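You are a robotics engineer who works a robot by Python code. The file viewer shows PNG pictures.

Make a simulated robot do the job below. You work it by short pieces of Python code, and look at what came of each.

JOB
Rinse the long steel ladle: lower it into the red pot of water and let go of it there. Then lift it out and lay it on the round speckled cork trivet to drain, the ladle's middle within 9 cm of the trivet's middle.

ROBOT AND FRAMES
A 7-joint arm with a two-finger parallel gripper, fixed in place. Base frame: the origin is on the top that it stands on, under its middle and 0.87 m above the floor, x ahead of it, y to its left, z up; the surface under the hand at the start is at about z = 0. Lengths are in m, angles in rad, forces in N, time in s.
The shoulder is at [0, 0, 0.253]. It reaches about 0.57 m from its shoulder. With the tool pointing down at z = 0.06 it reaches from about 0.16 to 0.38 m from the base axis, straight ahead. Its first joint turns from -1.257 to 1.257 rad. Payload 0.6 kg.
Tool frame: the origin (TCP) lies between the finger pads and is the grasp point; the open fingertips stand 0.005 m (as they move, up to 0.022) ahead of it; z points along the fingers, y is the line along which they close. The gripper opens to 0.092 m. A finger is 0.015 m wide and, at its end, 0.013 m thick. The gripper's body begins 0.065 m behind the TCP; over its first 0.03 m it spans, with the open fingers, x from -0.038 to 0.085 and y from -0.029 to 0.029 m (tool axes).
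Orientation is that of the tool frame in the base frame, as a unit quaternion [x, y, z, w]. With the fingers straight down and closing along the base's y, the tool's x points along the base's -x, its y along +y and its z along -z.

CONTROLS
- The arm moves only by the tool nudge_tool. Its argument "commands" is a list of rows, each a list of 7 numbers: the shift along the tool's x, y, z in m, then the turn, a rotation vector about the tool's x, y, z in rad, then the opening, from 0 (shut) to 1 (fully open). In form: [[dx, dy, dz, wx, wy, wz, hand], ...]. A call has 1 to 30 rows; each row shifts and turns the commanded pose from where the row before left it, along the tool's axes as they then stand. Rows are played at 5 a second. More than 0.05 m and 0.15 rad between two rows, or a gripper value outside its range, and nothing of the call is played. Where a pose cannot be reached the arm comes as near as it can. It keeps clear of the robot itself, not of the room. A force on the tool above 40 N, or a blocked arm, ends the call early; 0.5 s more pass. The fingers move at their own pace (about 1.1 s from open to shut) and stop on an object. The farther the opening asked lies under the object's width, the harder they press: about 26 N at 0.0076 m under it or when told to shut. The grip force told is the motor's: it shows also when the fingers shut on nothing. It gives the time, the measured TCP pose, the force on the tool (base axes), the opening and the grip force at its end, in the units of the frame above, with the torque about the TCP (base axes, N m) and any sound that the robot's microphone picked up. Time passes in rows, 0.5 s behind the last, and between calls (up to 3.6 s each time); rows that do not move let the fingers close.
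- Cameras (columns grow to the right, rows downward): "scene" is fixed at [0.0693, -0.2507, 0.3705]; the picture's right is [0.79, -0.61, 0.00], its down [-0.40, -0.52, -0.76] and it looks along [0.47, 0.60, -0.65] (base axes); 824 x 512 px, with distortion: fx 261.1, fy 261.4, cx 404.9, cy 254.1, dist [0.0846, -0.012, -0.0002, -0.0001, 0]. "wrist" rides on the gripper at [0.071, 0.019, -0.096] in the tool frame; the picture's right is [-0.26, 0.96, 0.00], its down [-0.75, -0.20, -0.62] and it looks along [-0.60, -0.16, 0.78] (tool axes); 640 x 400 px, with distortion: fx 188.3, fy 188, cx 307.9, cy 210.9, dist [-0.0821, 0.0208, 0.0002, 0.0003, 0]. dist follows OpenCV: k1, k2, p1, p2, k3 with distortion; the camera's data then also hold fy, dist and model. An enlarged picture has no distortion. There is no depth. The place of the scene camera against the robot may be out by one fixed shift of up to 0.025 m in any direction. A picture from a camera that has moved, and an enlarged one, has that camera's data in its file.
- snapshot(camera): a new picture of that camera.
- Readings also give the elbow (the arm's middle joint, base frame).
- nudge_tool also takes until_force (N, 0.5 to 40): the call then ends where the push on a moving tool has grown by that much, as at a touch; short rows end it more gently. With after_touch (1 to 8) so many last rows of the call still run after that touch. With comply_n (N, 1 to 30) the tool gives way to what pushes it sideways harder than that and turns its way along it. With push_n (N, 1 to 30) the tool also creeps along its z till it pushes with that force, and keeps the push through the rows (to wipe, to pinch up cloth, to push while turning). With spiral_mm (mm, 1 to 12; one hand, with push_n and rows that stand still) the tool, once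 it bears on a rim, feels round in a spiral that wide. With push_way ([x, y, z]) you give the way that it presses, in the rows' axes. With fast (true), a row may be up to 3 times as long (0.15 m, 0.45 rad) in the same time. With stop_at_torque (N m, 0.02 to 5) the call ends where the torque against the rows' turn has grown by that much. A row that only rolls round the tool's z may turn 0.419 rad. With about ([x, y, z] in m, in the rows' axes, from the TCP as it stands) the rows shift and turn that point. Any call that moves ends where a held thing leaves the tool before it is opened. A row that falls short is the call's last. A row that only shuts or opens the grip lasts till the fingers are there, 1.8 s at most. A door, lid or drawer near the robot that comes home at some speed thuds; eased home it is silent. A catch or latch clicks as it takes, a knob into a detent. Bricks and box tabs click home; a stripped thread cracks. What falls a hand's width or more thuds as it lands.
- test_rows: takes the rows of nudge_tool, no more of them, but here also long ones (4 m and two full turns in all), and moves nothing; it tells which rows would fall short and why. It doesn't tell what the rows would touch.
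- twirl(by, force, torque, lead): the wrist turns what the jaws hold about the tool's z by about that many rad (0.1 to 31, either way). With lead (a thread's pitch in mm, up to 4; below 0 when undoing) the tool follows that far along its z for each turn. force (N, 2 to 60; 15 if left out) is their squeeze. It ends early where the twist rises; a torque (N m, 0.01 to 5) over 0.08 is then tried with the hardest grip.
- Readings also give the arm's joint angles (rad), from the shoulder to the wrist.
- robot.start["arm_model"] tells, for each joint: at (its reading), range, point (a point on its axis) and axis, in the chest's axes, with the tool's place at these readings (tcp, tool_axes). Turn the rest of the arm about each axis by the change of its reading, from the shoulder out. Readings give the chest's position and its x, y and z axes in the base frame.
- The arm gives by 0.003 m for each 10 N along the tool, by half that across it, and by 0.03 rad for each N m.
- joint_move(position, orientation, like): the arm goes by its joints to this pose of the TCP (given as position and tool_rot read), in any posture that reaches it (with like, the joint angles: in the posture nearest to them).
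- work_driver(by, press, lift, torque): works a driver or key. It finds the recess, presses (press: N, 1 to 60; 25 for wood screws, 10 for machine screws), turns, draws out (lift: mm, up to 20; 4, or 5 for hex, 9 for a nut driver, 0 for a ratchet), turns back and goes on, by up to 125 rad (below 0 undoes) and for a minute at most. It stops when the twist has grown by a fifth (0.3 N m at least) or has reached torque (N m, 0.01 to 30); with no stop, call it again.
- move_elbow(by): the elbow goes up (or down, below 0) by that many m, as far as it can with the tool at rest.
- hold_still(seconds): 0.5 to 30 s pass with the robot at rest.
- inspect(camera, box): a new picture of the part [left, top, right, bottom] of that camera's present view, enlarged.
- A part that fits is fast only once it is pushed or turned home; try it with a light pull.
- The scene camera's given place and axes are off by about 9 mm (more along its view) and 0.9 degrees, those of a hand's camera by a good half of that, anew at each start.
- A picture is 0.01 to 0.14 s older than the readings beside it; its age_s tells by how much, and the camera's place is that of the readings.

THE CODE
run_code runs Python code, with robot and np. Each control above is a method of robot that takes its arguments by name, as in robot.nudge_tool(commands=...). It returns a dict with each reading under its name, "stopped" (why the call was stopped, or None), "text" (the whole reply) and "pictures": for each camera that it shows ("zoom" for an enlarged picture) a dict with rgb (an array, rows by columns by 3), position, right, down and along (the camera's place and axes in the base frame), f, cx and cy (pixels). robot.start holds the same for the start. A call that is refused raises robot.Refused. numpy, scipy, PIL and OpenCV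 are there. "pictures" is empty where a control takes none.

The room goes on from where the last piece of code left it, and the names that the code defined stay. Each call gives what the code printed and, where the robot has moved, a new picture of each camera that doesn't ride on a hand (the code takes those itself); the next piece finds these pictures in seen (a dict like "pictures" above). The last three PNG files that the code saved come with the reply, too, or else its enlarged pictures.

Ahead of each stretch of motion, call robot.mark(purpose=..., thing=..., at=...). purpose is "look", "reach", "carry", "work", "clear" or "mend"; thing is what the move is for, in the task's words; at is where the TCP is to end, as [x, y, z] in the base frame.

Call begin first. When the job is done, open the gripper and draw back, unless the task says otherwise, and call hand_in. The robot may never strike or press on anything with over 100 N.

Request:
begin()

```text
The code runs in /workdir/runs/start0.
time: 0.0
position: [0.2311, -0.0509, 0.3016]
tool_rot: [0.0, 1.0, 0.0, 0.0]
wrist_force: [0.1, 0.0, -0.6]
moment: [0.02, 0.01, 0.01]
gripper_width: 0.0921
finger_force: 0.0
joint angles: [0.222, 0.15, 0.002, 1.288, -0.002, 1.703, -0.216]
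elbow: [0.0498, -0.0101, 0.4356]
chest position: [0.0005, 0.0001, 0.2531]
chest axes: [[1.0, -0.0002, 0.0], [0.0002, 1.0, 0.0], [0.0, 0.0, 1.0]]
at 0 s; pictures: scene
```

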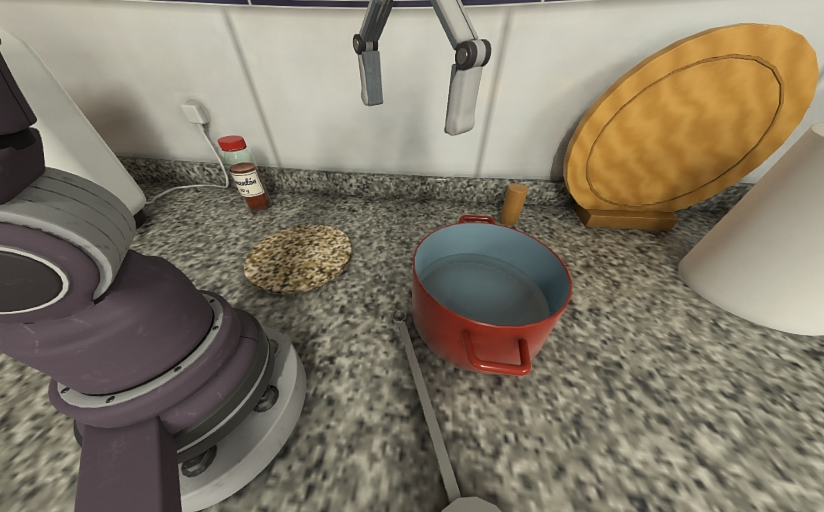

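```python
print(robot.start.keys())
for k,v in robot.start.items():
    if k!='pictures': print(k,v)
from PIL import Image
s=robot.snapshot(camera='wrist')
w0=s['pictures']['wrist']
print({k:v for k,v in w0.items() if k!='rgb'})
Image.fromarray(w0['rgb']).resize((1280,800),Image.LANCZOS).save('w0.png')
sc0=robot.start['pictures']['scene']
print({k:v for k,v in sc0.items() if k!='rgb'})
Image.fromarray(sc0['rgb']).resize((1648,1024),Image.LANCZOS).save('s0.png')
```

```text
dict_keys(['stopped', 'text', 'time', 'position', 'tool_rot', 'wrist_force', 'moment', 'gripper_width', 'finger_force', 'joint angles', 'elbow', 'chest position', 'chest axes', 'pictures', 'arm_model'])
stopped None
text time: 0.0
position: [0.2311, -0.0509, 0.3016]
tool_rot: [0.0, 1.0, 0.0, 0.0]
wrist_force: [0.1, 0.0, -0.6]
moment: [0.02, 0.01, 0.01]
gripper_width: 0.0921
finger_force: 0.0
joint angles: [0.222, 0.15, 0.002, 1.288, -0.002, 1.703, -0.216]
elbow: [0.0498, -0.0101, 0.4356]
chest position: [0.0005, 0.0001, 0.2531]
chest axes: [[1.0, -0.0002, 0.0], [0.0002, 1.0, 0.0], [0.0, 0.0, 1.0]]
time 0.0
position [0.2311, -0.0509, 0.3016]
tool_rot [0.0, 1.0, 0.0, 0.0]
wrist_force [0.1, 0.0, -0.6]
moment [0.02, 0.01, 0.01]
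gripper_width 0.0921
finger_force 0.0
joint angles [0.222, 0.15, 0.002, 1.288, -0.002, 1.703, -0.216]
elbow [0.0498, -0.0101, 0.4356]
chest position [0.0005, 0.0001, 0.2531]
chest axes [[1.0, -0.0002, 0.0], [0.0002, 1.0, 0.0], [0.0, 0.0, 1.0]]
arm_model {'at': [0.22078, 0.15045, 0.0014, 1.28823, -0.00192, 1.70274, -0.21729], 'range': [[-1.20428, 1.20428], [-1.46608, 2.05949], [-2.56563, 2.56563], [0.03491, 2.56563], [-1.46608, 1.46608], [-2.00713, 2.00713], [-3.00197, 3.00197]], 'point': [[0.0, 0.0, -0.103], [0.0, 0.0, 0.0], [0.0083, -0.0019, 0.0564], [0.0496, -0.0111, 0.1845], [0.185, -0.0413, 0.2257], [0.2306, -0.0514, 0.2319], [0.2306, -0.0514, 0.1739]], 'axis': [[0.0, 0.0, -1.0], [0.219, 0.9757, 0.0], [0.1463, -0.0328, 0.9887], [0.2176, 0.976, 0.0002], [0.1285, -0.0284, -0.9913], [0.2158, 0.9764, 0.0], [0.0, 0.0, -1.0]], 'slides': [False, False, False, False, False, False, False], 'tcp': [0.2306, -0.0514, 0.0479], 'tool_axes': [[-1.0, 0.0003, 0.0], [0.0003, 1.0, 0.0], [0.0, 0.0, -1.0]]}
{'position': array([ 0.1577, -0.0337,  0.3962]), 'right': array([ 2.630e-01,  9.648e-01, -1.000e-04]), 'down': array([ 0.7529, -0.2052,  0.6252]), 'along': array([ 0.6032, -0.1646, -0.7804]), 'f': 188.3, 'cx': 307.9, 'cy': 210.9, 'fy': 188.0, 'dist': array([-0.0821,  0.0208,  0.0002,  0.0003,  0.    ]), 'model': 'radial', 'age_s': 0.04}
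{'position': array([ 0.0693, -0.2507,  0.3705]), 'right': array([ 0.7894, -0.6139,  0.    ]), 'down': array([-0.4007, -0.5153, -0.7575]), 'along': array([ 0.465 ,  0.598 , -0.6528]), 'f': 261.1, 'cx': 404.9, 'cy': 254.1, 'fy': 261.4, 'dist': array([ 0.0846, -0.012 , -0.0002, -0.0001,  0.    ]), 'model': 'radial', 'age_s': 0.042}
at 0 s; pictures: w0.png, s0.png
```

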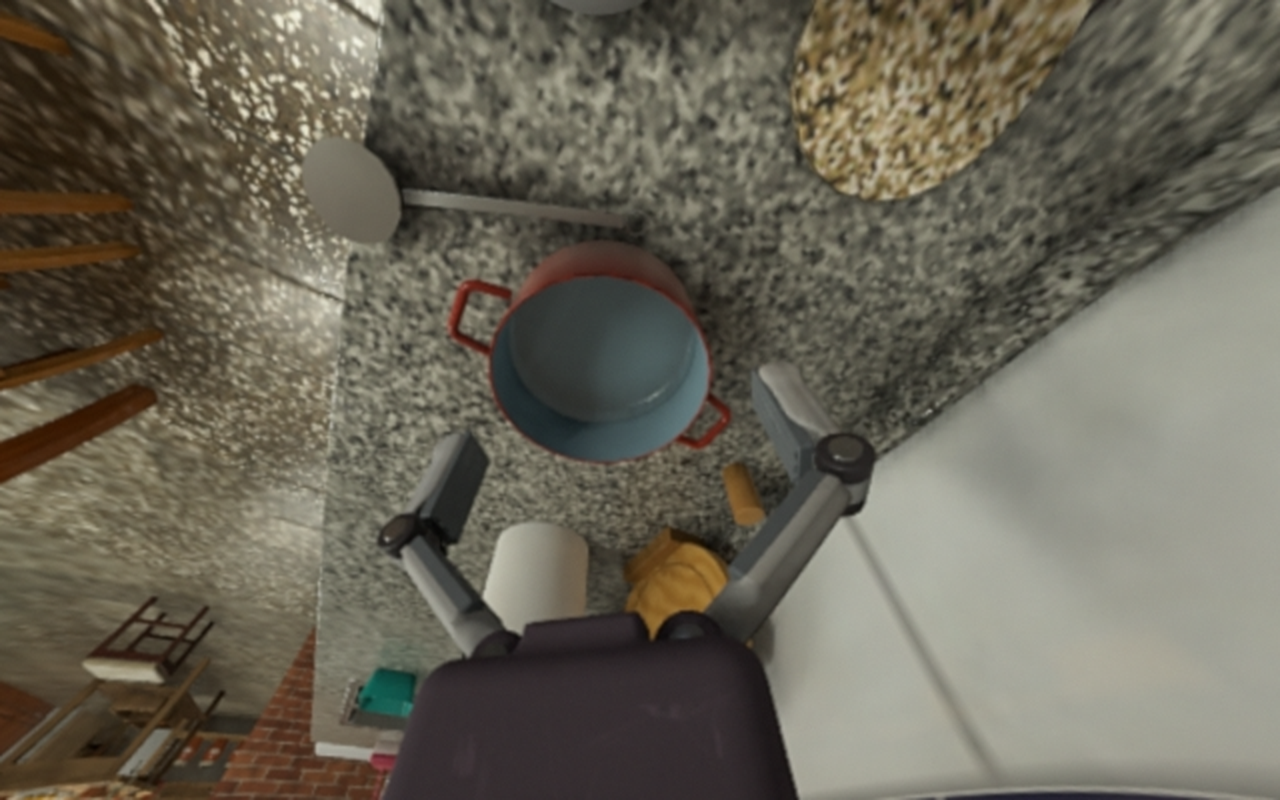

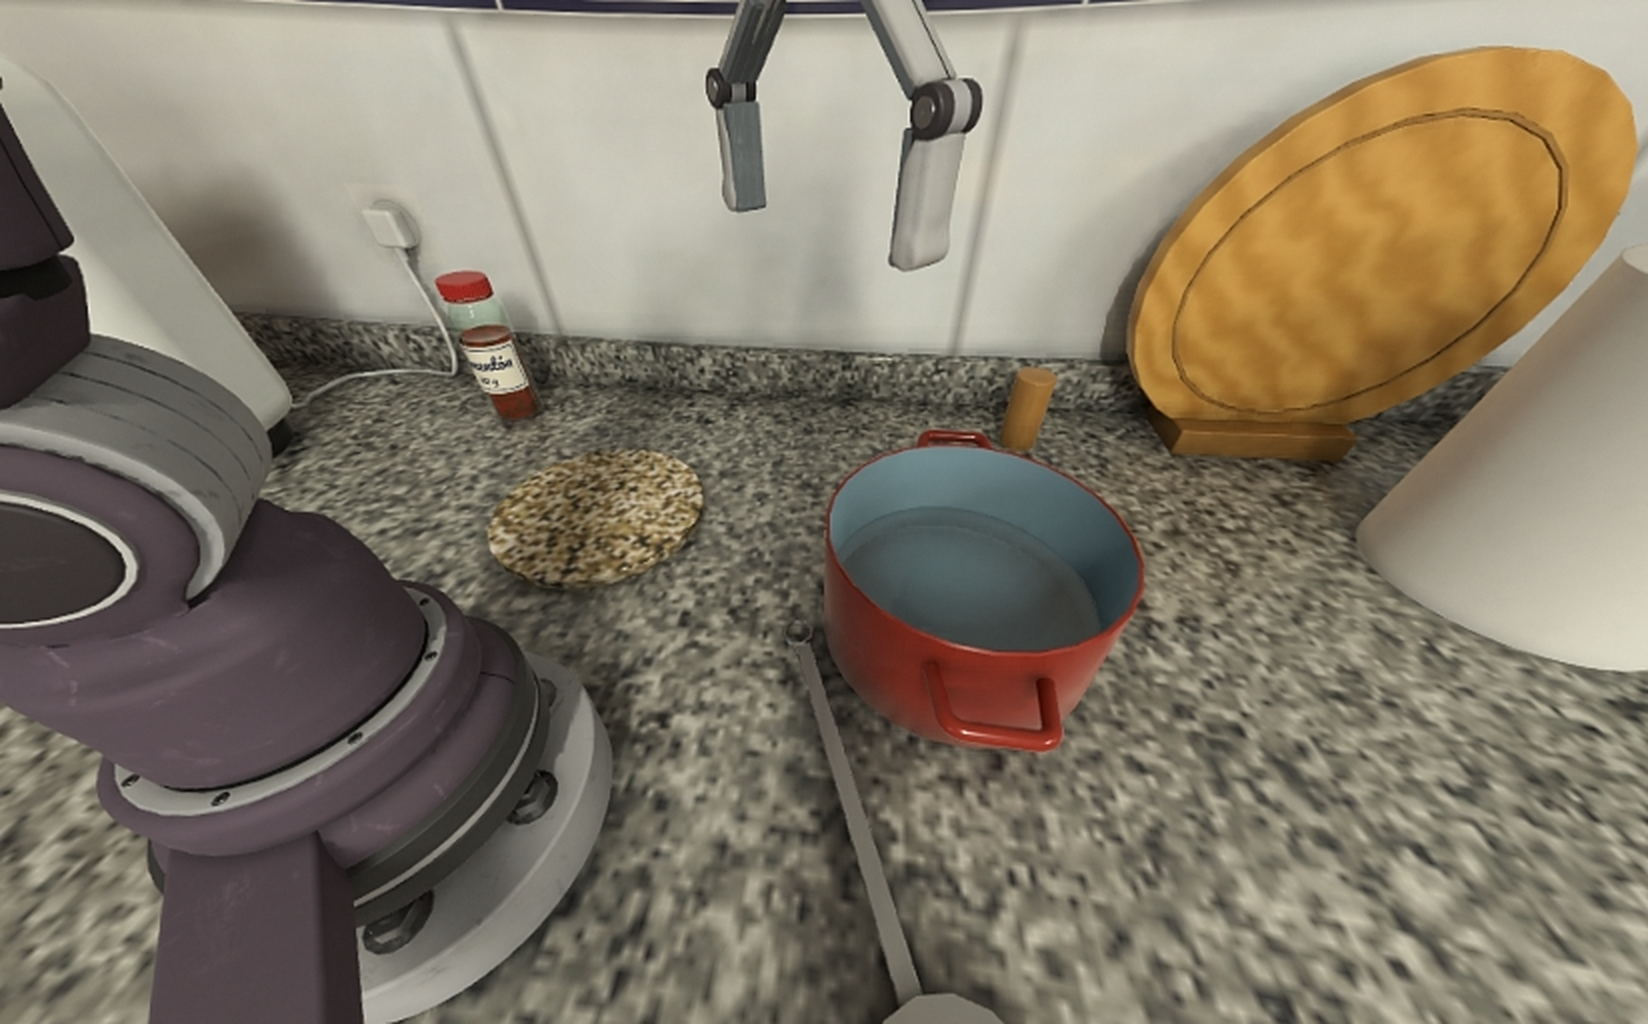

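```python
def zoom(cam,box,name):
    r=robot.inspect(camera=cam,box=box)
    p=r['pictures']['zoom']
    Image.fromarray(p['rgb']).save(name)
    print(name,p['rgb'].shape,{k:v for k,v in p.items() if k!='rgb'})
    return p
z1=zoom('wrist',[140,50,240,140],'z1.png')
z2=zoom('wrist',[230,70,340,140],'z2.png')
z3=zoom('scene',[340,290,560,512],'z3.png')
```

```text
z1.png (397, 640, 3) {'position': array([ 0.1577, -0.0337,  0.3962]), 'right': array([ 2.630e-01,  9.648e-01, -1.000e-04]), 'down': array([ 0.7529, -0.2052,  0.6252]), 'along': array([ 0.6032, -0.1646, -0.7804]), 'f': 726.2, 'cx': 806.4, 'cy': 676.5, 'age_s': 0.04}
z2.png (397, 640, 3) {'position': array([ 0.1577, -0.0337,  0.3962]), 'right': array([ 2.630e-01,  9.648e-01, -1.000e-04]), 'down': array([ 0.7529, -0.2052,  0.6252]), 'along': array([ 0.6032, -0.1646, -0.7804]), 'f': 967.8, 'cx': 445.2, 'cy': 766.5, 'age_s': 0.04}
z3.png (511, 824, 3) {'position': array([ 0.0693, -0.2507,  0.3705]), 'right': array([ 0.7894, -0.6139,  0.    ]), 'down': array([-0.4007, -0.5153, -0.7575]), 'along': array([ 0.465 ,  0.598 , -0.6528]), 'f': 644.4, 'cx': 305.2, 'cy': -86.3, 'age_s': 0.042}
at 0 s; pictures: z1.png, z2.png, z3.png
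```

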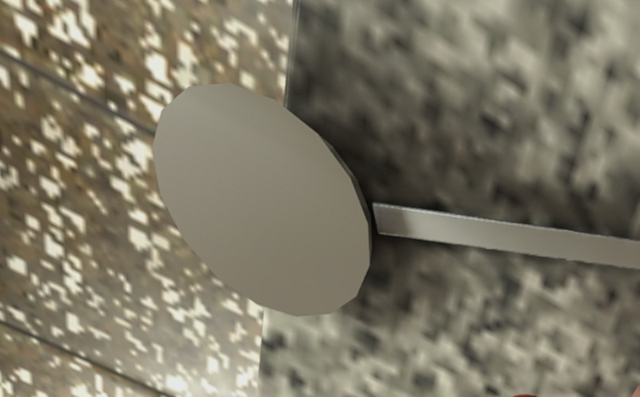

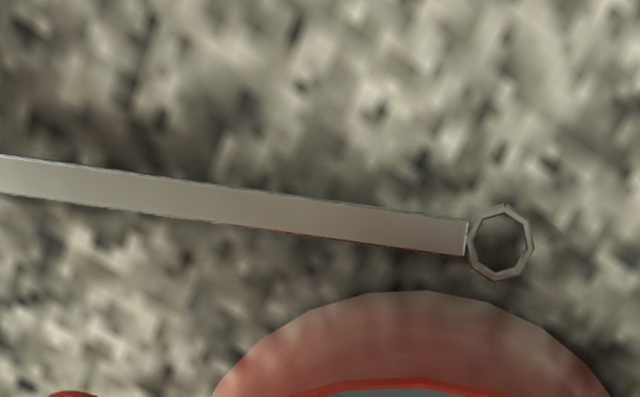

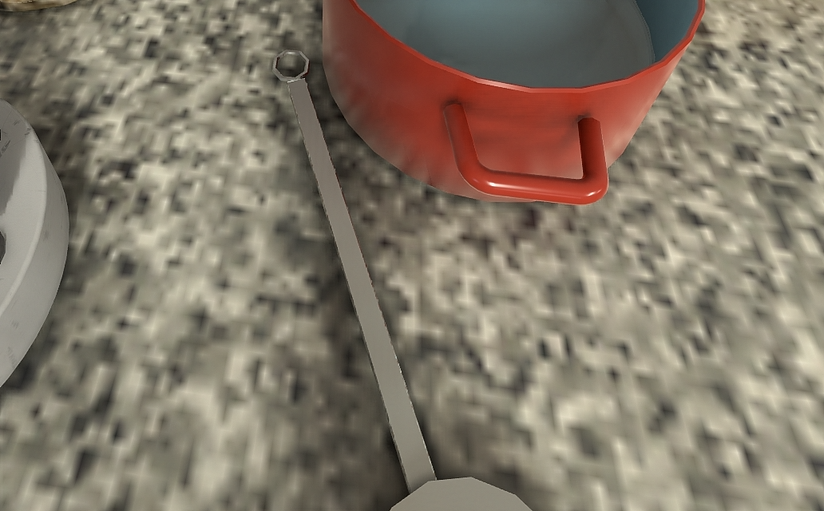

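```python
import cv2
def ray(p,u,v):
    fx=p['f']; fy=p.get('fy',fx)
    if 'dist' in p:
        K=np.array([[fx,0,p['cx']],[0,fy,p['cy']],[0,0,1.]])
        x,y=cv2.undistortPointsIter(np.array([[[u,v]]],float),K,np.array(p['dist'],float),None,None,(3,100,1e-9))[0,0]
    else:
        x=(u-p['cx'])/fx; y=(v-p['cy'])/fy
    d=x*np.array(p['right'])+y*np.array(p['down'])+np.array(p['along'])
    return np.array(p['position'],float),d/np.linalg.norm(d)
def onz(p,u,v,z):
    o,d=ray(p,u,v); return o+d*(z-o[2])/d[2]
def tri(*rs):
    A=np.zeros((3,3));b=np.zeros(3)
    for o,d in rs:
        M=np.eye(3)-np.outer(d,d);A+=M;b+=M@o
    x=np.linalg.solve(A,b)
    return x,[float(np.linalg.norm((np.eye(3)-np.outer(d,d))@(x-o))) for o,d in rs]
def proj(p,X):
    X=np.atleast_2d(X)-np.array(p['position'])
    x=X@np.array(p['right']);y=X@np.array(p['down']);z=X@np.array(p['along'])
    x=x/z;y=y/z
    if 'dist' in p:
        k1,k2,p1,p2,k3=p['dist'];r2=x*x+y*y
        f=1+k1*r2+k2*r2*r2+k3*r2**3
        x,y=x*f+2*p1*x*y+p2*(r2+2*x*x),y*f+p1*(r2+2*y*y)+2*p2*x*y
    return np.stack([x*p['f']+p['cx'],y*p.get('fy',p['f'])+p['cy']],1)
np.set_printoptions(precision=4,suppress=True)
print('ring',tri(ray(z2,501,243),ray(z3,290.5,65)))
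print('handle end',tri(ray(z2,466,239),ray(z3,296.5,82)))
print('handle end corners',tri(ray(z2,467,222),ray(z3,288,84)),tri(ray(z2,465,256),ray(z3,305,80)))
for z in [0,0.01,0.02,0.03,0.04]:
    print(z,'neck',onz(z1,375,204,z),onz(z1,380,234,z),'scene edges',onz(z3,409,491,z),onz(z3,436,480,z))
z4=zoom('scene',[400,200,590,390],'z4.png')
z5=zoom('wrist',[215,110,375,240],'z5.png')
z6=zoom('scene',[230,210,370,305],'z6.png')
```

```text
ring (array([ 0.2299, -0.0319, -0.0009]), [0.002871884786204547, 0.002871884786204532])
handle end (array([ 0.2258, -0.0441, -0.0035]), [0.0028057133585834104, 0.002805713358583443])
handle end corners (array([ 0.2202, -0.0422, -0.0028]), [0.0030376018306456846, 0.003037601830645638]) (array([ 0.2315, -0.0459, -0.0042]), [0.00261040533023417, 0.002610405330234176])
0 neck [ 0.1434 -0.2354  0.    ] [ 0.1543 -0.2405  0.    ] scene edges [ 0.1342 -0.2403  0.    ] [ 0.146  -0.2449  0.    ]
0.01 neck [ 0.1437 -0.2303  0.01  ] [ 0.1544 -0.2353  0.01  ] scene edges [ 0.1324 -0.2406  0.01  ] [ 0.144  -0.2451  0.01  ]
0.02 neck [ 0.1441 -0.2252  0.02  ] [ 0.1545 -0.23    0.02  ] scene edges [ 0.1307 -0.2408  0.02  ] [ 0.1419 -0.2452  0.02  ]
0.03 neck [ 0.1445 -0.2201  0.03  ] [ 0.1545 -0.2248  0.03  ] scene edges [ 0.1289 -0.2411  0.03  ] [ 0.1398 -0.2454  0.03  ]
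0.04 neck [ 0.1448 -0.215   0.04  ] [ 0.1546 -0.2196  0.04  ] scene edges [ 0.1272 -0.2414  0.04  ] [ 0.1378 -0.2456  0.04  ]
z4.png (511, 824, 3) {'position': array([ 0.0693, -0.2507,  0.3705]), 'right': array([ 0.7894, -0.6139,  0.    ]), 'down': array([-0.4007, -0.5153, -0.7575]), 'along': array([ 0.465 ,  0.598 , -0.6528]), 'f': 714.0, 'cx': 174.8, 'cy': 147.2, 'age_s': 0.042}
z5.png (397, 640, 3) {'position': array([ 0.1577, -0.0337,  0.3962]), 'right': array([ 0.263 ,  0.9648, -0.0001]), 'down': array([ 0.7529, -0.2052,  0.6252]), 'along': array([ 0.6032, -0.1646, -0.7804]), 'f': 552.6, 'cx': 360.4, 'cy': 309.2, 'age_s': 0.04}
z6.png (511, 824, 3) {'position': array([ 0.0693, -0.2507,  0.3705]), 'right': array([ 0.7894, -0.6139,  0.    ]), 'down': array([-0.4007, -0.5153, -0.7575]), 'along': array([ 0.465 ,  0.598 , -0.6528]), 'f': 1411.9, 'cx': 963.5, 'cy': 237.3, 'age_s': 0.042}
at 0 s; pictures: z4.png, z5.png, z6.png
```

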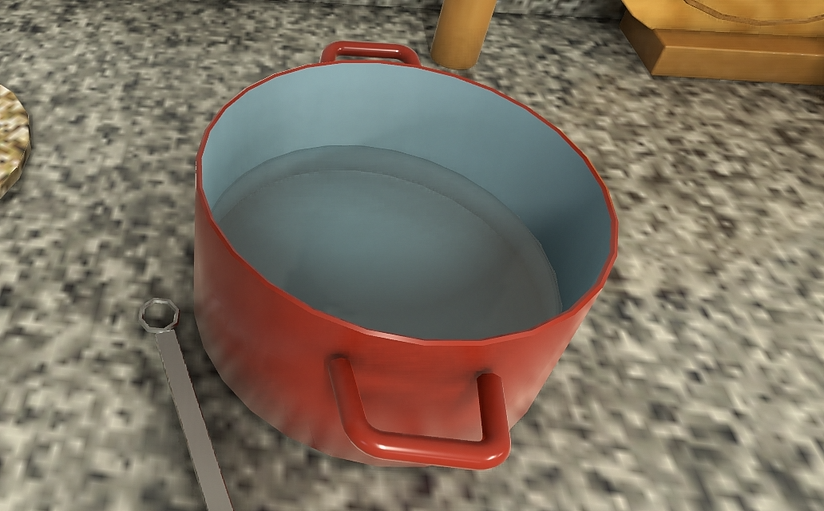

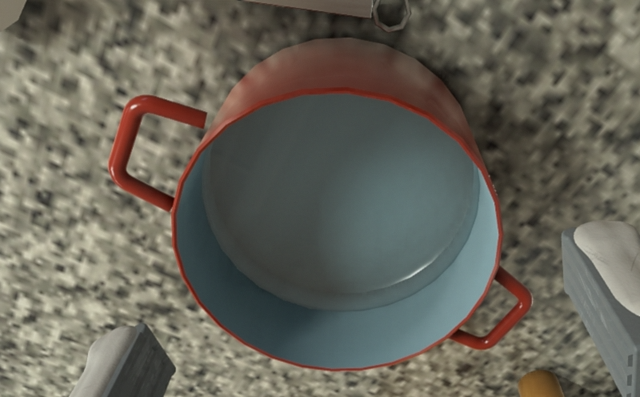

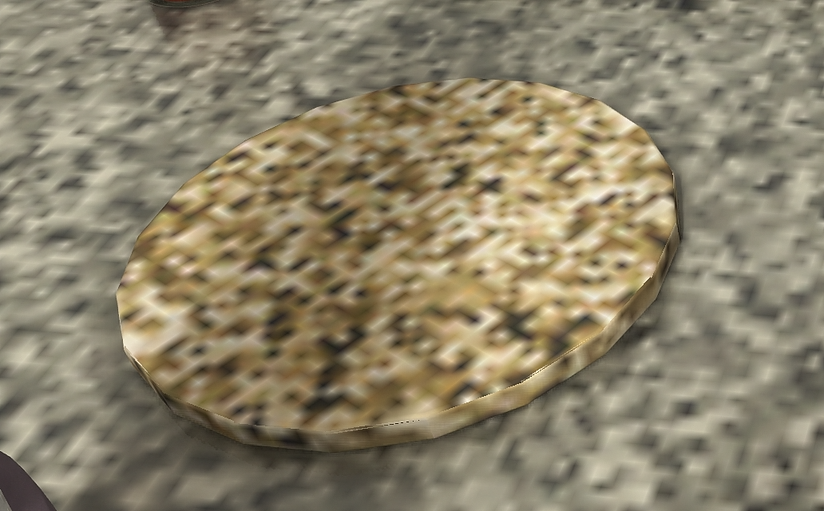

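```python
def rect(p,z=0,xr=(-0.1,0.6),yr=(-0.4,0.45),res=0.001):
    xs=np.arange(xr[1],xr[0],-res); ys=np.arange(yr[1],yr[0],-res)
    X,Y=np.meshgrid(xs,ys,indexing='ij')
    P=np.stack([X.ravel(),Y.ravel(),np.full(X.size,z)],1)
    uv=proj(p,P)
    dz=(P-p['position'])@p['along']
    d=P-p['position']; ang=dz/np.linalg.norm(d,axis=1)
    uv[ang<0.38]=-10
    uv=uv.reshape(X.shape+(2,)).astype(np.float32)
    return cv2.remap(p['rgb'],uv[...,0],uv[...,1],cv2.INTER_CUBIC)
def grid(im,xr=(-0.1,0.6),yr=(-0.4,0.45),res=0.001,step=0.1):
    im=im.copy()
    for x in np.arange(np.ceil(xr[0]/step)*step,xr[1],step):
        r=int(round((xr[1]-x)/res)); cv2.line(im,(0,r),(im.shape[1],r),(0,255,255),1); cv2.putText(im,'x%.2f'%x,(2,r-2),0,0.4,(255,255,0))
    for y in np.arange(np.ceil(yr[0]/step)*step,yr[1],step):
        c=int(round((yr[1]-y)/res)); cv2.line(im,(c,0),(c,im.shape[0]),(0,255,255),1); cv2.putText(im,'y%.2f'%y,(c+2,12),0,0.4,(255,255,0))
    return im
Image.fromarray(grid(rect(sc0))).save('r1.png');Image.fromarray(grid(rect(w0))).save('r2.png')
```

```text
at 0 s; pictures: r1.png, r2.png
```

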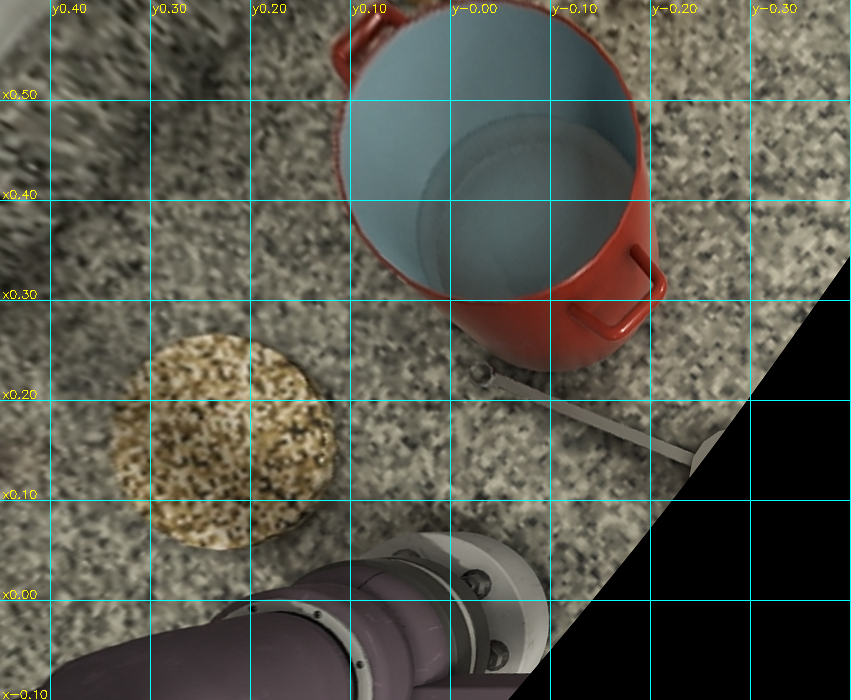

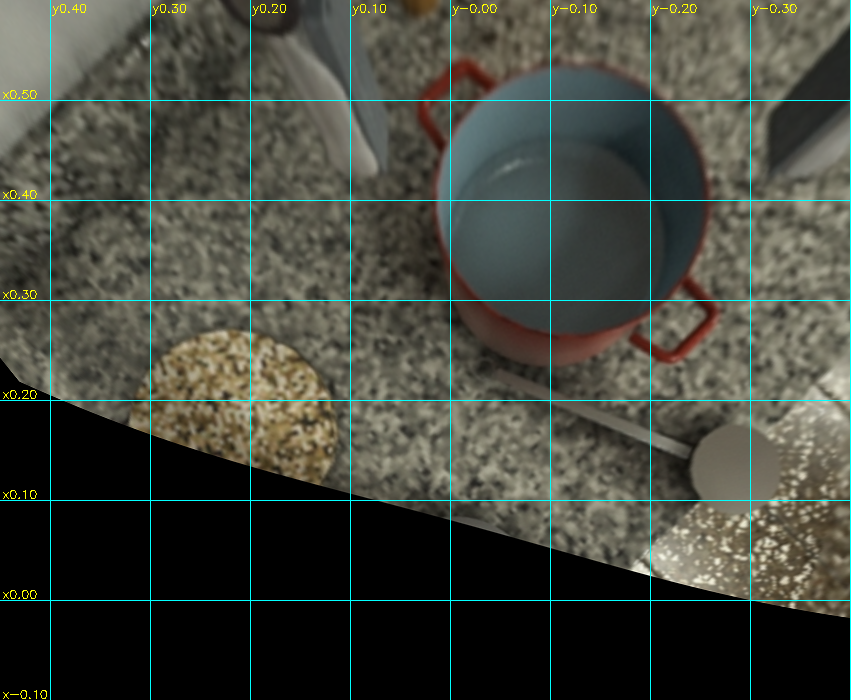

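```python
def zq(cam,box):
    return robot.inspect(camera=cam,box=box)['pictures']['zoom']
def tiles(cam,W,H,nx,ny):
    out=[]
    for i in range(nx):
        for j in range(ny):
            out.append(zq(cam,[int(i*W/nx),int(j*H/ny),int((i+1)*W/nx),int((j+1)*H/ny)]))
    return out
wt0=tiles('wrist',640,400,3,3); st0=tiles('scene',824,512,3,3)
def mosaic(ts,**k):
    out=None
    for t in ts:
        r=rect(t,**k)
        m=rect({**t,'rgb':np.full(t['rgb'].shape,255,np.uint8)},**k)[...,0]>250
        m=cv2.erode(m.astype(np.uint8),np.ones((3,3),np.uint8))>0
        if out is None: out=np.zeros_like(r)
        out[m]=r[m]
    return out
kw=dict(xr=(-0.1,0.8),yr=(-0.5,0.5))
mw=mosaic(wt0,**kw); ms=mosaic(st0,**kw)
Image.fromarray(mw).save('r1.png');Image.fromarray(ms).save('r2.png')
zf=zoom('scene',[330,20,510,145],'zf.png')
```

```text
zf.png (511, 824, 3) {'position': array([ 0.0693, -0.2507,  0.3705]), 'right': array([ 0.7894, -0.6139,  0.    ]), 'down': array([-0.4007, -0.5153, -0.7575]), 'along': array([ 0.465 ,  0.598 , -0.6528]), 'f': 1156.7, 'cx': 347.5, 'cy': 981.4, 'age_s': 0.042}
at 0 s; pictures: r1.png, r2.png, zf.png
```

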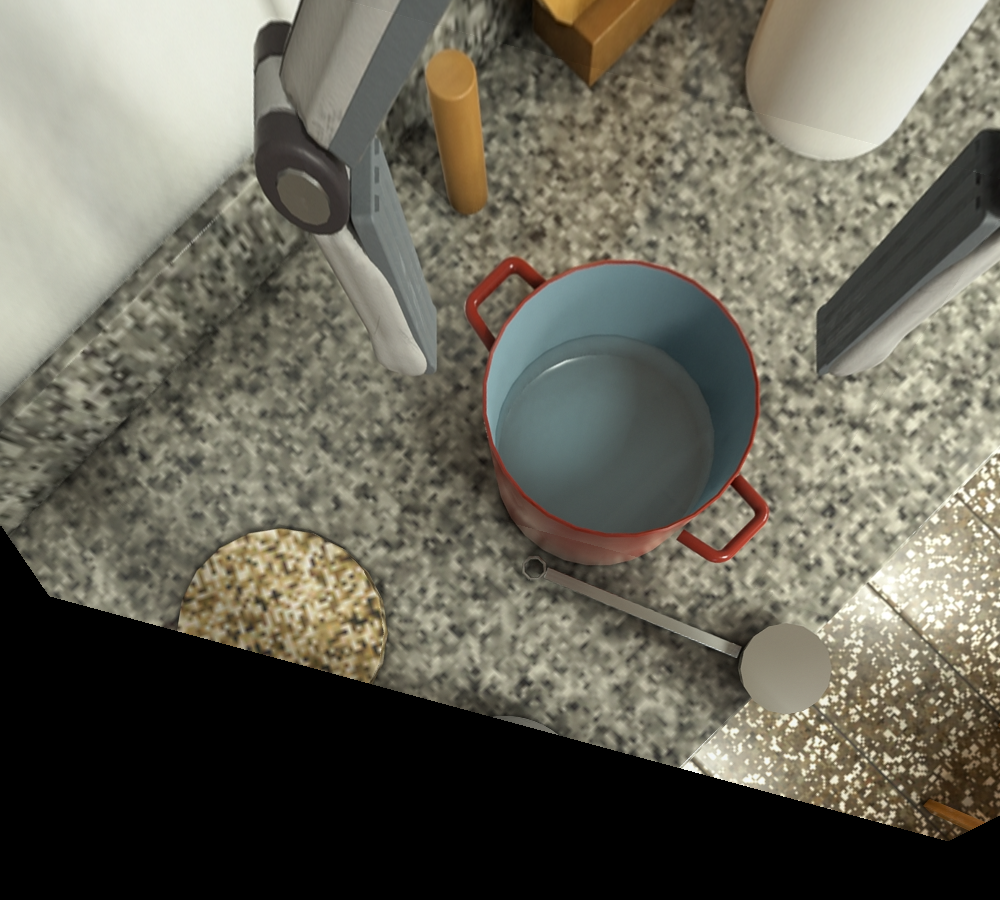

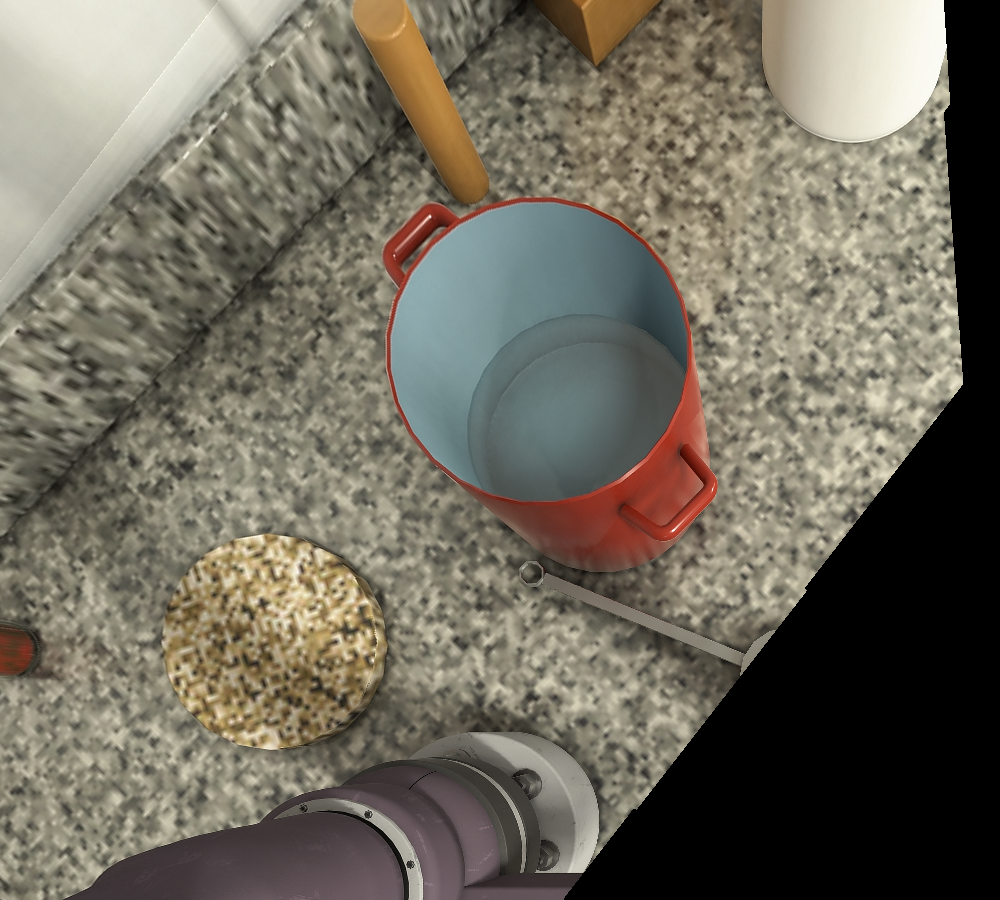

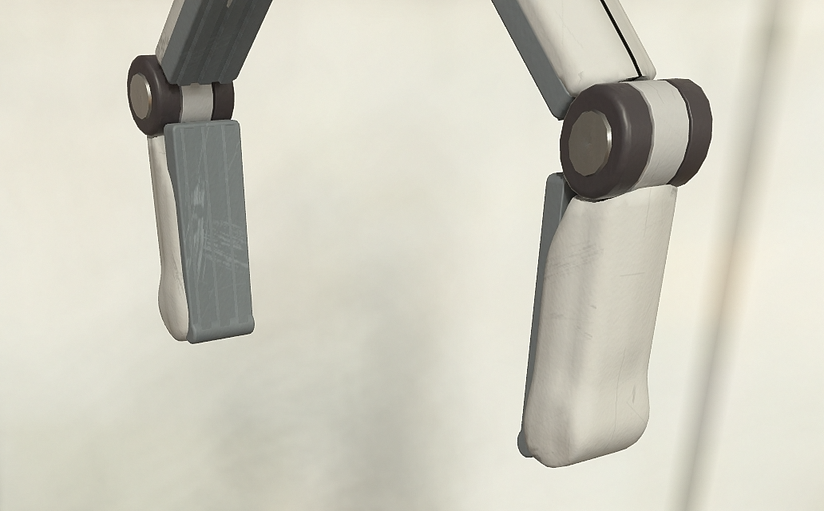

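```python
zfw=zoom('wrist',[180,160,450,300],'zfw.png')
def match(a,b,pts,half=22,srch=26):
    ga=cv2.GaussianBlur(cv2.cvtColor(a,cv2.COLOR_RGB2GRAY).astype(np.float32),(0,0),1.2)
    gb=cv2.GaussianBlur(cv2.cvtColor(b,cv2.COLOR_RGB2GRAY).astype(np.float32),(0,0),1.2)
    ga-=cv2.GaussianBlur(ga,(0,0),8);gb-=cv2.GaussianBlur(gb,(0,0),8)
    out=[]
    for c,r in pts:
        if r-half-srch<0 or c-half-srch<0 or r+half+srch>=a.shape[0] or c+half+srch>=a.shape[1]: continue
        if (a[r-half:r+half+1,c-half:c+half+1].sum(2)==0).any(): continue
        t=ga[r-half:r+half+1,c-half:c+half+1]
        s=gb[r-half-srch:r+half+srch+1,c-half-srch:c+half+srch+1]
        m=cv2.matchTemplate(s,t,cv2.TM_CCOEFF_NORMED)
        _,mx,_,(x,y)=cv2.minMaxLoc(m)
        if mx>0.75 and 0<x<m.shape[1]-1 and 0<y<m.shape[0]-1:
            dx=(m[y,x-1]-m[y,x+1])/(2*(m[y,x-1]-2*m[y,x]+m[y,x+1]));dy=(m[y-1,x]-m[y+1,x])/(2*(m[y-1,x]-2*m[y,x]+m[y+1,x]))
            out.append((c,r,c+x+dx-srch,r+y+dy-srch,mx))
    return np.array(out)
pts=[(c,r) for c in range(50,1000,30) for r in range(50,900,30)]
M=match(mw,ms,pts)
print(len(M))
vis=mw.copy()
for c,r,c2,r2,mx in M: cv2.line(vis,(int(c),int(r)),(int(c2),int(r2)),(255,0,0),2)
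Image.fromarray(vis).save('r1.png')
T0=np.array([0.2306,-0.0514,0.3010])
for sy in (1,-1):
    for sx in (-1,1):
        X=T0+[sx*0.0075,sy*0.046,-0.005]
        print(sx,sy,proj(zf,X),proj(zfw,X))
```

```text
zfw.png (397, 640, 3) {'position': array([ 0.1577, -0.0337,  0.3962]), 'right': array([ 0.263 ,  0.9648, -0.0001]), 'down': array([ 0.7529, -0.2052,  0.6252]), 'along': array([ 0.6032, -0.1646, -0.7804]), 'f': 422.6, 'cx': 302.3, 'cy': 152.3, 'age_s': 0.04}
261
-1 1 [[221.0105 410.9524]] [[468.7936  80.4403]]
1 1 [[274.2536 400.0929]] [[470.1106 124.8769]]
-1 -1 [[496.5699 521.6699]] [[156.3626 151.1979]]
1 -1 [[554.4162 504.5504]] [[178.1416 186.0621]]
at 0 s; pictures: zfw.png, r1.png
```

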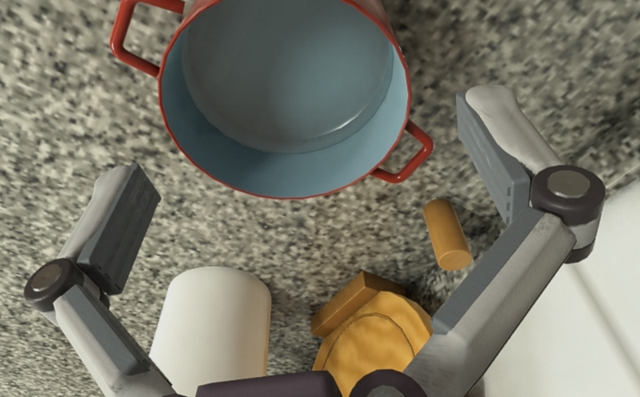

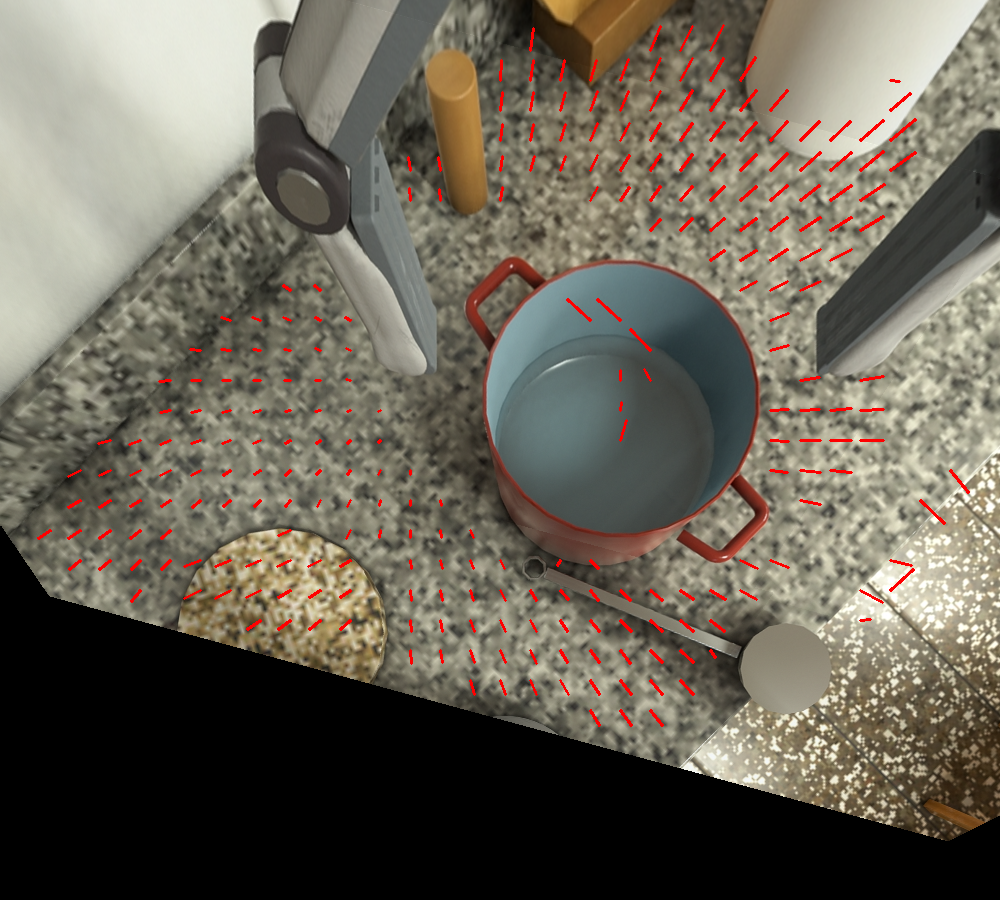

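```python
zfa=zoom('wrist',[180,205,270,285],'zfa.png')
zfb=zoom('wrist',[360,170,450,260],'zfb.png')
zbase=zoom('scene',[150,300,330,512],'zbase.png')
```

```text
zfa.png (397, 640, 3) {'position': array([ 0.1577, -0.0337,  0.3962]), 'right': array([ 0.263 ,  0.9648, -0.0001]), 'down': array([ 0.7529, -0.2052,  0.6252]), 'along': array([ 0.6032, -0.1646, -0.7804]), 'f': 889.8, 'cx': 726.5, 'cy': 28.9, 'age_s': 0.04}
zfb.png (397, 640, 3) {'position': array([ 0.1577, -0.0337,  0.3962]), 'right': array([ 0.263 ,  0.9648, -0.0001]), 'down': array([ 0.7529, -0.2052,  0.6252]), 'along': array([ 0.6032, -0.1646, -0.7804]), 'f': 790.7, 'cx': -103.0, 'cy': 180.4, 'age_s': 0.04}
zbase.png (511, 824, 3) {'position': array([ 0.0693, -0.2507,  0.3705]), 'right': array([ 0.7894, -0.6139,  0.    ]), 'down': array([-0.4007, -0.5153, -0.7575]), 'along': array([ 0.465 ,  0.598 , -0.6528]), 'f': 673.2, 'cx': 811.0, 'cy': -111.3, 'age_s': 0.042}
at 0 s; pictures: zfa.png, zfb.png, zbase.png
```

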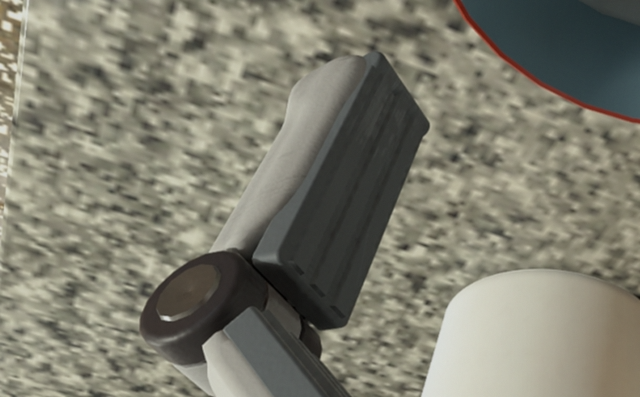

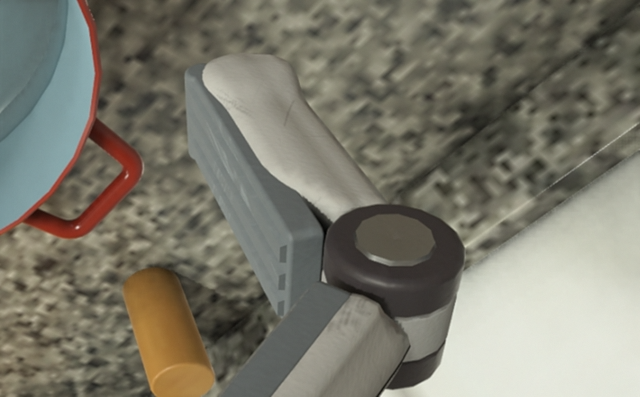

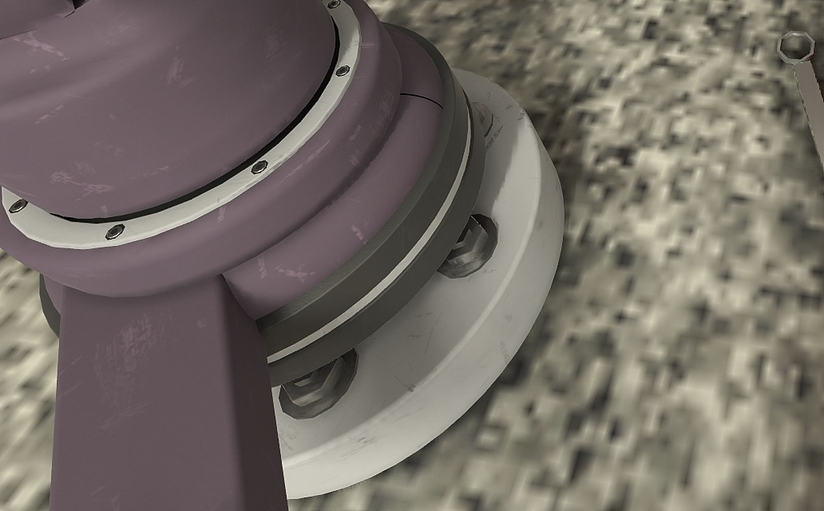

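```python
from scipy.optimize import least_squares
from scipy.spatial.transform import Rotation as Rot
def corr(p,d):
    R=np.stack([p['right'],p['down'],p['along']],1)
    R2=R@Rot.from_rotvec(d[3:6]).as_matrix()
    return {**p,'position':np.array(p['position'])+R@d[:3],'right':R2[:,0],'down':R2[:,1],'along':R2[:,2]}
def W(c,r): return np.stack([0.8-r*0.001,0.5-c*0.001,0*c],1)
Pw=W(M[:,0],M[:,1]);Ps=W(M[:,2],M[:,3])
keep=(np.hypot(Pw[:,0]-.165,Pw[:,1]-.22)>0.125)&(np.hypot(Pw[:,0]-.4,Pw[:,1]+.12)>0.165)&~((M[:,0]>840)&(M[:,1]>485))&~((M[:,0]>940))&~((M[:,0]>760)&(M[:,1]<150))
Pw=Pw[keep];Ps=Ps[keep]
def camdirs(p,P):
    R=np.stack([p['right'],p['down'],p['along']],1); return (P-p['position'])@R
Dw=camdirs(w0,Pw);Ds=camdirs(sc0,Ps)
def hit(p,D,z=0):
    R=np.stack([p['right'],p['down'],p['along']],1); d=D@R.T
    return p['position']+d*((z-p['position'][2])/d[:,2])[:,None]
fc=lambda sx,sy:T0+[sx*0.0075,sy*0.046,-0.005]
basepts=[(300,498),(350,487),(400,462),(450,425),(500,374),(535,322),(556,270)]
def res(x):
    ds,dw=x[:6],x[6:12]
    r=[((hit(corr(w0,dw),Dw)-hit(corr(sc0,ds),Ds))[:,:2]/0.001/3).ravel()]
    for p,d,X,uv in [(zf,ds,fc(-1,1),(191,342)),(zf,ds,fc(1,1),(256,331)),(zf,ds,fc(-1,-1),(517,455)),(zfa,dw,fc(-1,-1),(381,51)),(zfa,dw,fc(1,-1),(431,125)),(zfb,dw,fc(-1,1),(185,66)),(zfb,dw,fc(1,1),(188,153))]:
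        r.append((proj(corr(p,d),X)[0]-uv)/4)
    B=np.array([onz(corr(zbase,ds),u,v,0) for u,v in basepts])
    r.append((np.hypot(B[:,0],B[:,1])-x[12])/0.001)
    r+= [ds[:3]/0.015,ds[3:]/0.012,dw[:3]/0.004,dw[3:]/0.007]
    return np.concatenate(r)
sol=least_squares(res,np.r_[np.zeros(12),0.085],loss='soft_l1')
print(sol.x); r=res(sol.x); print(np.std(r[:2*len(Pw)])*3,r[2*len(Pw):])
DS,DW=sol.x[:6],sol.x[6:12]
print(corr(sc0,DS)['position'],corr(w0,DW)['position'])
S=lambda p:corr(p,DS); Wc=lambda p:corr(p,DW)
print('ring',tri(ray(Wc(z2),501,243),ray(S(z3),290.5,65)))
print('handle end corners',tri(ray(Wc(z2),467,222),ray(S(z3),288,84)),tri(ray(Wc(z2),465,256),ray(S(z3),305,80)))
for z in [0,0.01,0.02,0.03,0.04]:
    print(z,'neck',onz(Wc(z1),375,204,z),onz(Wc(z1),380,234,z),'scene edges',onz(S(z3),409,491,z),onz(S(z3),436,480,z))
```

```text
[ 0.0017 -0.0033  0.0337 -0.0024 -0.003   0.0061  0.0049 -0.0036  0.0023
 -0.0009 -0.0033 -0.0021  0.085 ]
0.7278057626202922 [ 0.7084  0.0955 -0.1733  0.1039 -0.6448 -0.8852  0.3581 -0.0975  0.1238
 -0.3633 -0.4715  0.7163 -0.102  -0.2643 -0.2882  0.2451 -0.0396 -0.3447
 -0.0442  0.2961  0.1669  0.1124 -0.2202  2.2491 -0.1985 -0.2528  0.5076
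  1.2242 -0.9081  0.5643 -0.1339 -0.4702 -0.3057]
[ 0.0876 -0.2299  0.351 ] [ 0.1576 -0.0286  0.3922]
ring (array([ 0.2293, -0.0295,  0.0124]), [6.22468019824533e-05, 6.224680198248707e-05])
handle end corners (array([ 0.2199, -0.0394,  0.0117]), [2.8459304470311017e-05, 2.8459304470236773e-05]) (array([ 0.2304, -0.0428,  0.0103]), [0.00013675522619409347, 0.00013675522619404794])
0 neck [ 0.1433 -0.2302  0.    ] [ 0.1541 -0.2353  0.    ] scene edges [ 0.1467 -0.2193  0.    ] [ 0.1579 -0.2238  0.    ]
0.01 neck [ 0.1436 -0.2251  0.01  ] [ 0.1542 -0.23    0.01  ] scene edges [ 0.145  -0.2196  0.01  ] [ 0.1559 -0.2239  0.01  ]
0.02 neck [ 0.144  -0.2199  0.02  ] [ 0.1543 -0.2247  0.02  ] scene edges [ 0.1434 -0.2199  0.02  ] [ 0.1539 -0.2241  0.02  ]
0.03 neck [ 0.1444 -0.2148  0.03  ] [ 0.1544 -0.2195  0.03  ] scene edges [ 0.1417 -0.2202  0.03  ] [ 0.1519 -0.2243  0.03  ]
0.04 neck [ 0.1447 -0.2096  0.04  ] [ 0.1545 -0.2142  0.04  ] scene edges [ 0.14   -0.2205  0.04  ] [ 0.1499 -0.2245  0.04  ]
at 0 s; pictures: none, as the robot has not moved
```

```python
zb1=zoom('wrist',[145,62,215,128],'zb1.png')
zb2=zoom('scene',[420,460,520,512],'zb2.png')
Image.fromarray(zb1['rgb']).resize((1280,794),Image.LANCZOS).save('zb1.png')
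zb3=zoom('scene',[375,300,435,345],'zb3.png')
```

```text
zb1.png (397, 640, 3) {'position': array([ 0.1577, -0.0337,  0.3962]), 'right': array([ 0.263 ,  0.9648, -0.0001]), 'down': array([ 0.7529, -0.2052,  0.6252]), 'along': array([ 0.6032, -0.1646, -0.7804]), 'f': 982.2, 'cx': 1032.5, 'cy': 845.2, 'age_s': 0.04}
zb2.png (511, 824, 3) {'position': array([ 0.0693, -0.2507,  0.3705]), 'right': array([ 0.7894, -0.6139,  0.    ]), 'down': array([-0.4007, -0.5153, -0.7575]), 'along': array([ 0.465 ,  0.598 , -0.6528]), 'f': 2267.5, 'cx': -123.7, 'cy': -1603.6, 'age_s': 0.042}
zb3.png (511, 824, 3) {'position': array([ 0.0693, -0.2507,  0.3705]), 'right': array([ 0.7894, -0.6139,  0.    ]), 'down': array([-0.4007, -0.5153, -0.7575]), 'along': array([ 0.465 ,  0.598 , -0.6528]), 'f': 3013.0, 'cx': 411.0, 'cy': -526.9, 'age_s': 0.042}
at 0 s; pictures: zb2.png, zb1.png, zb3.png
```

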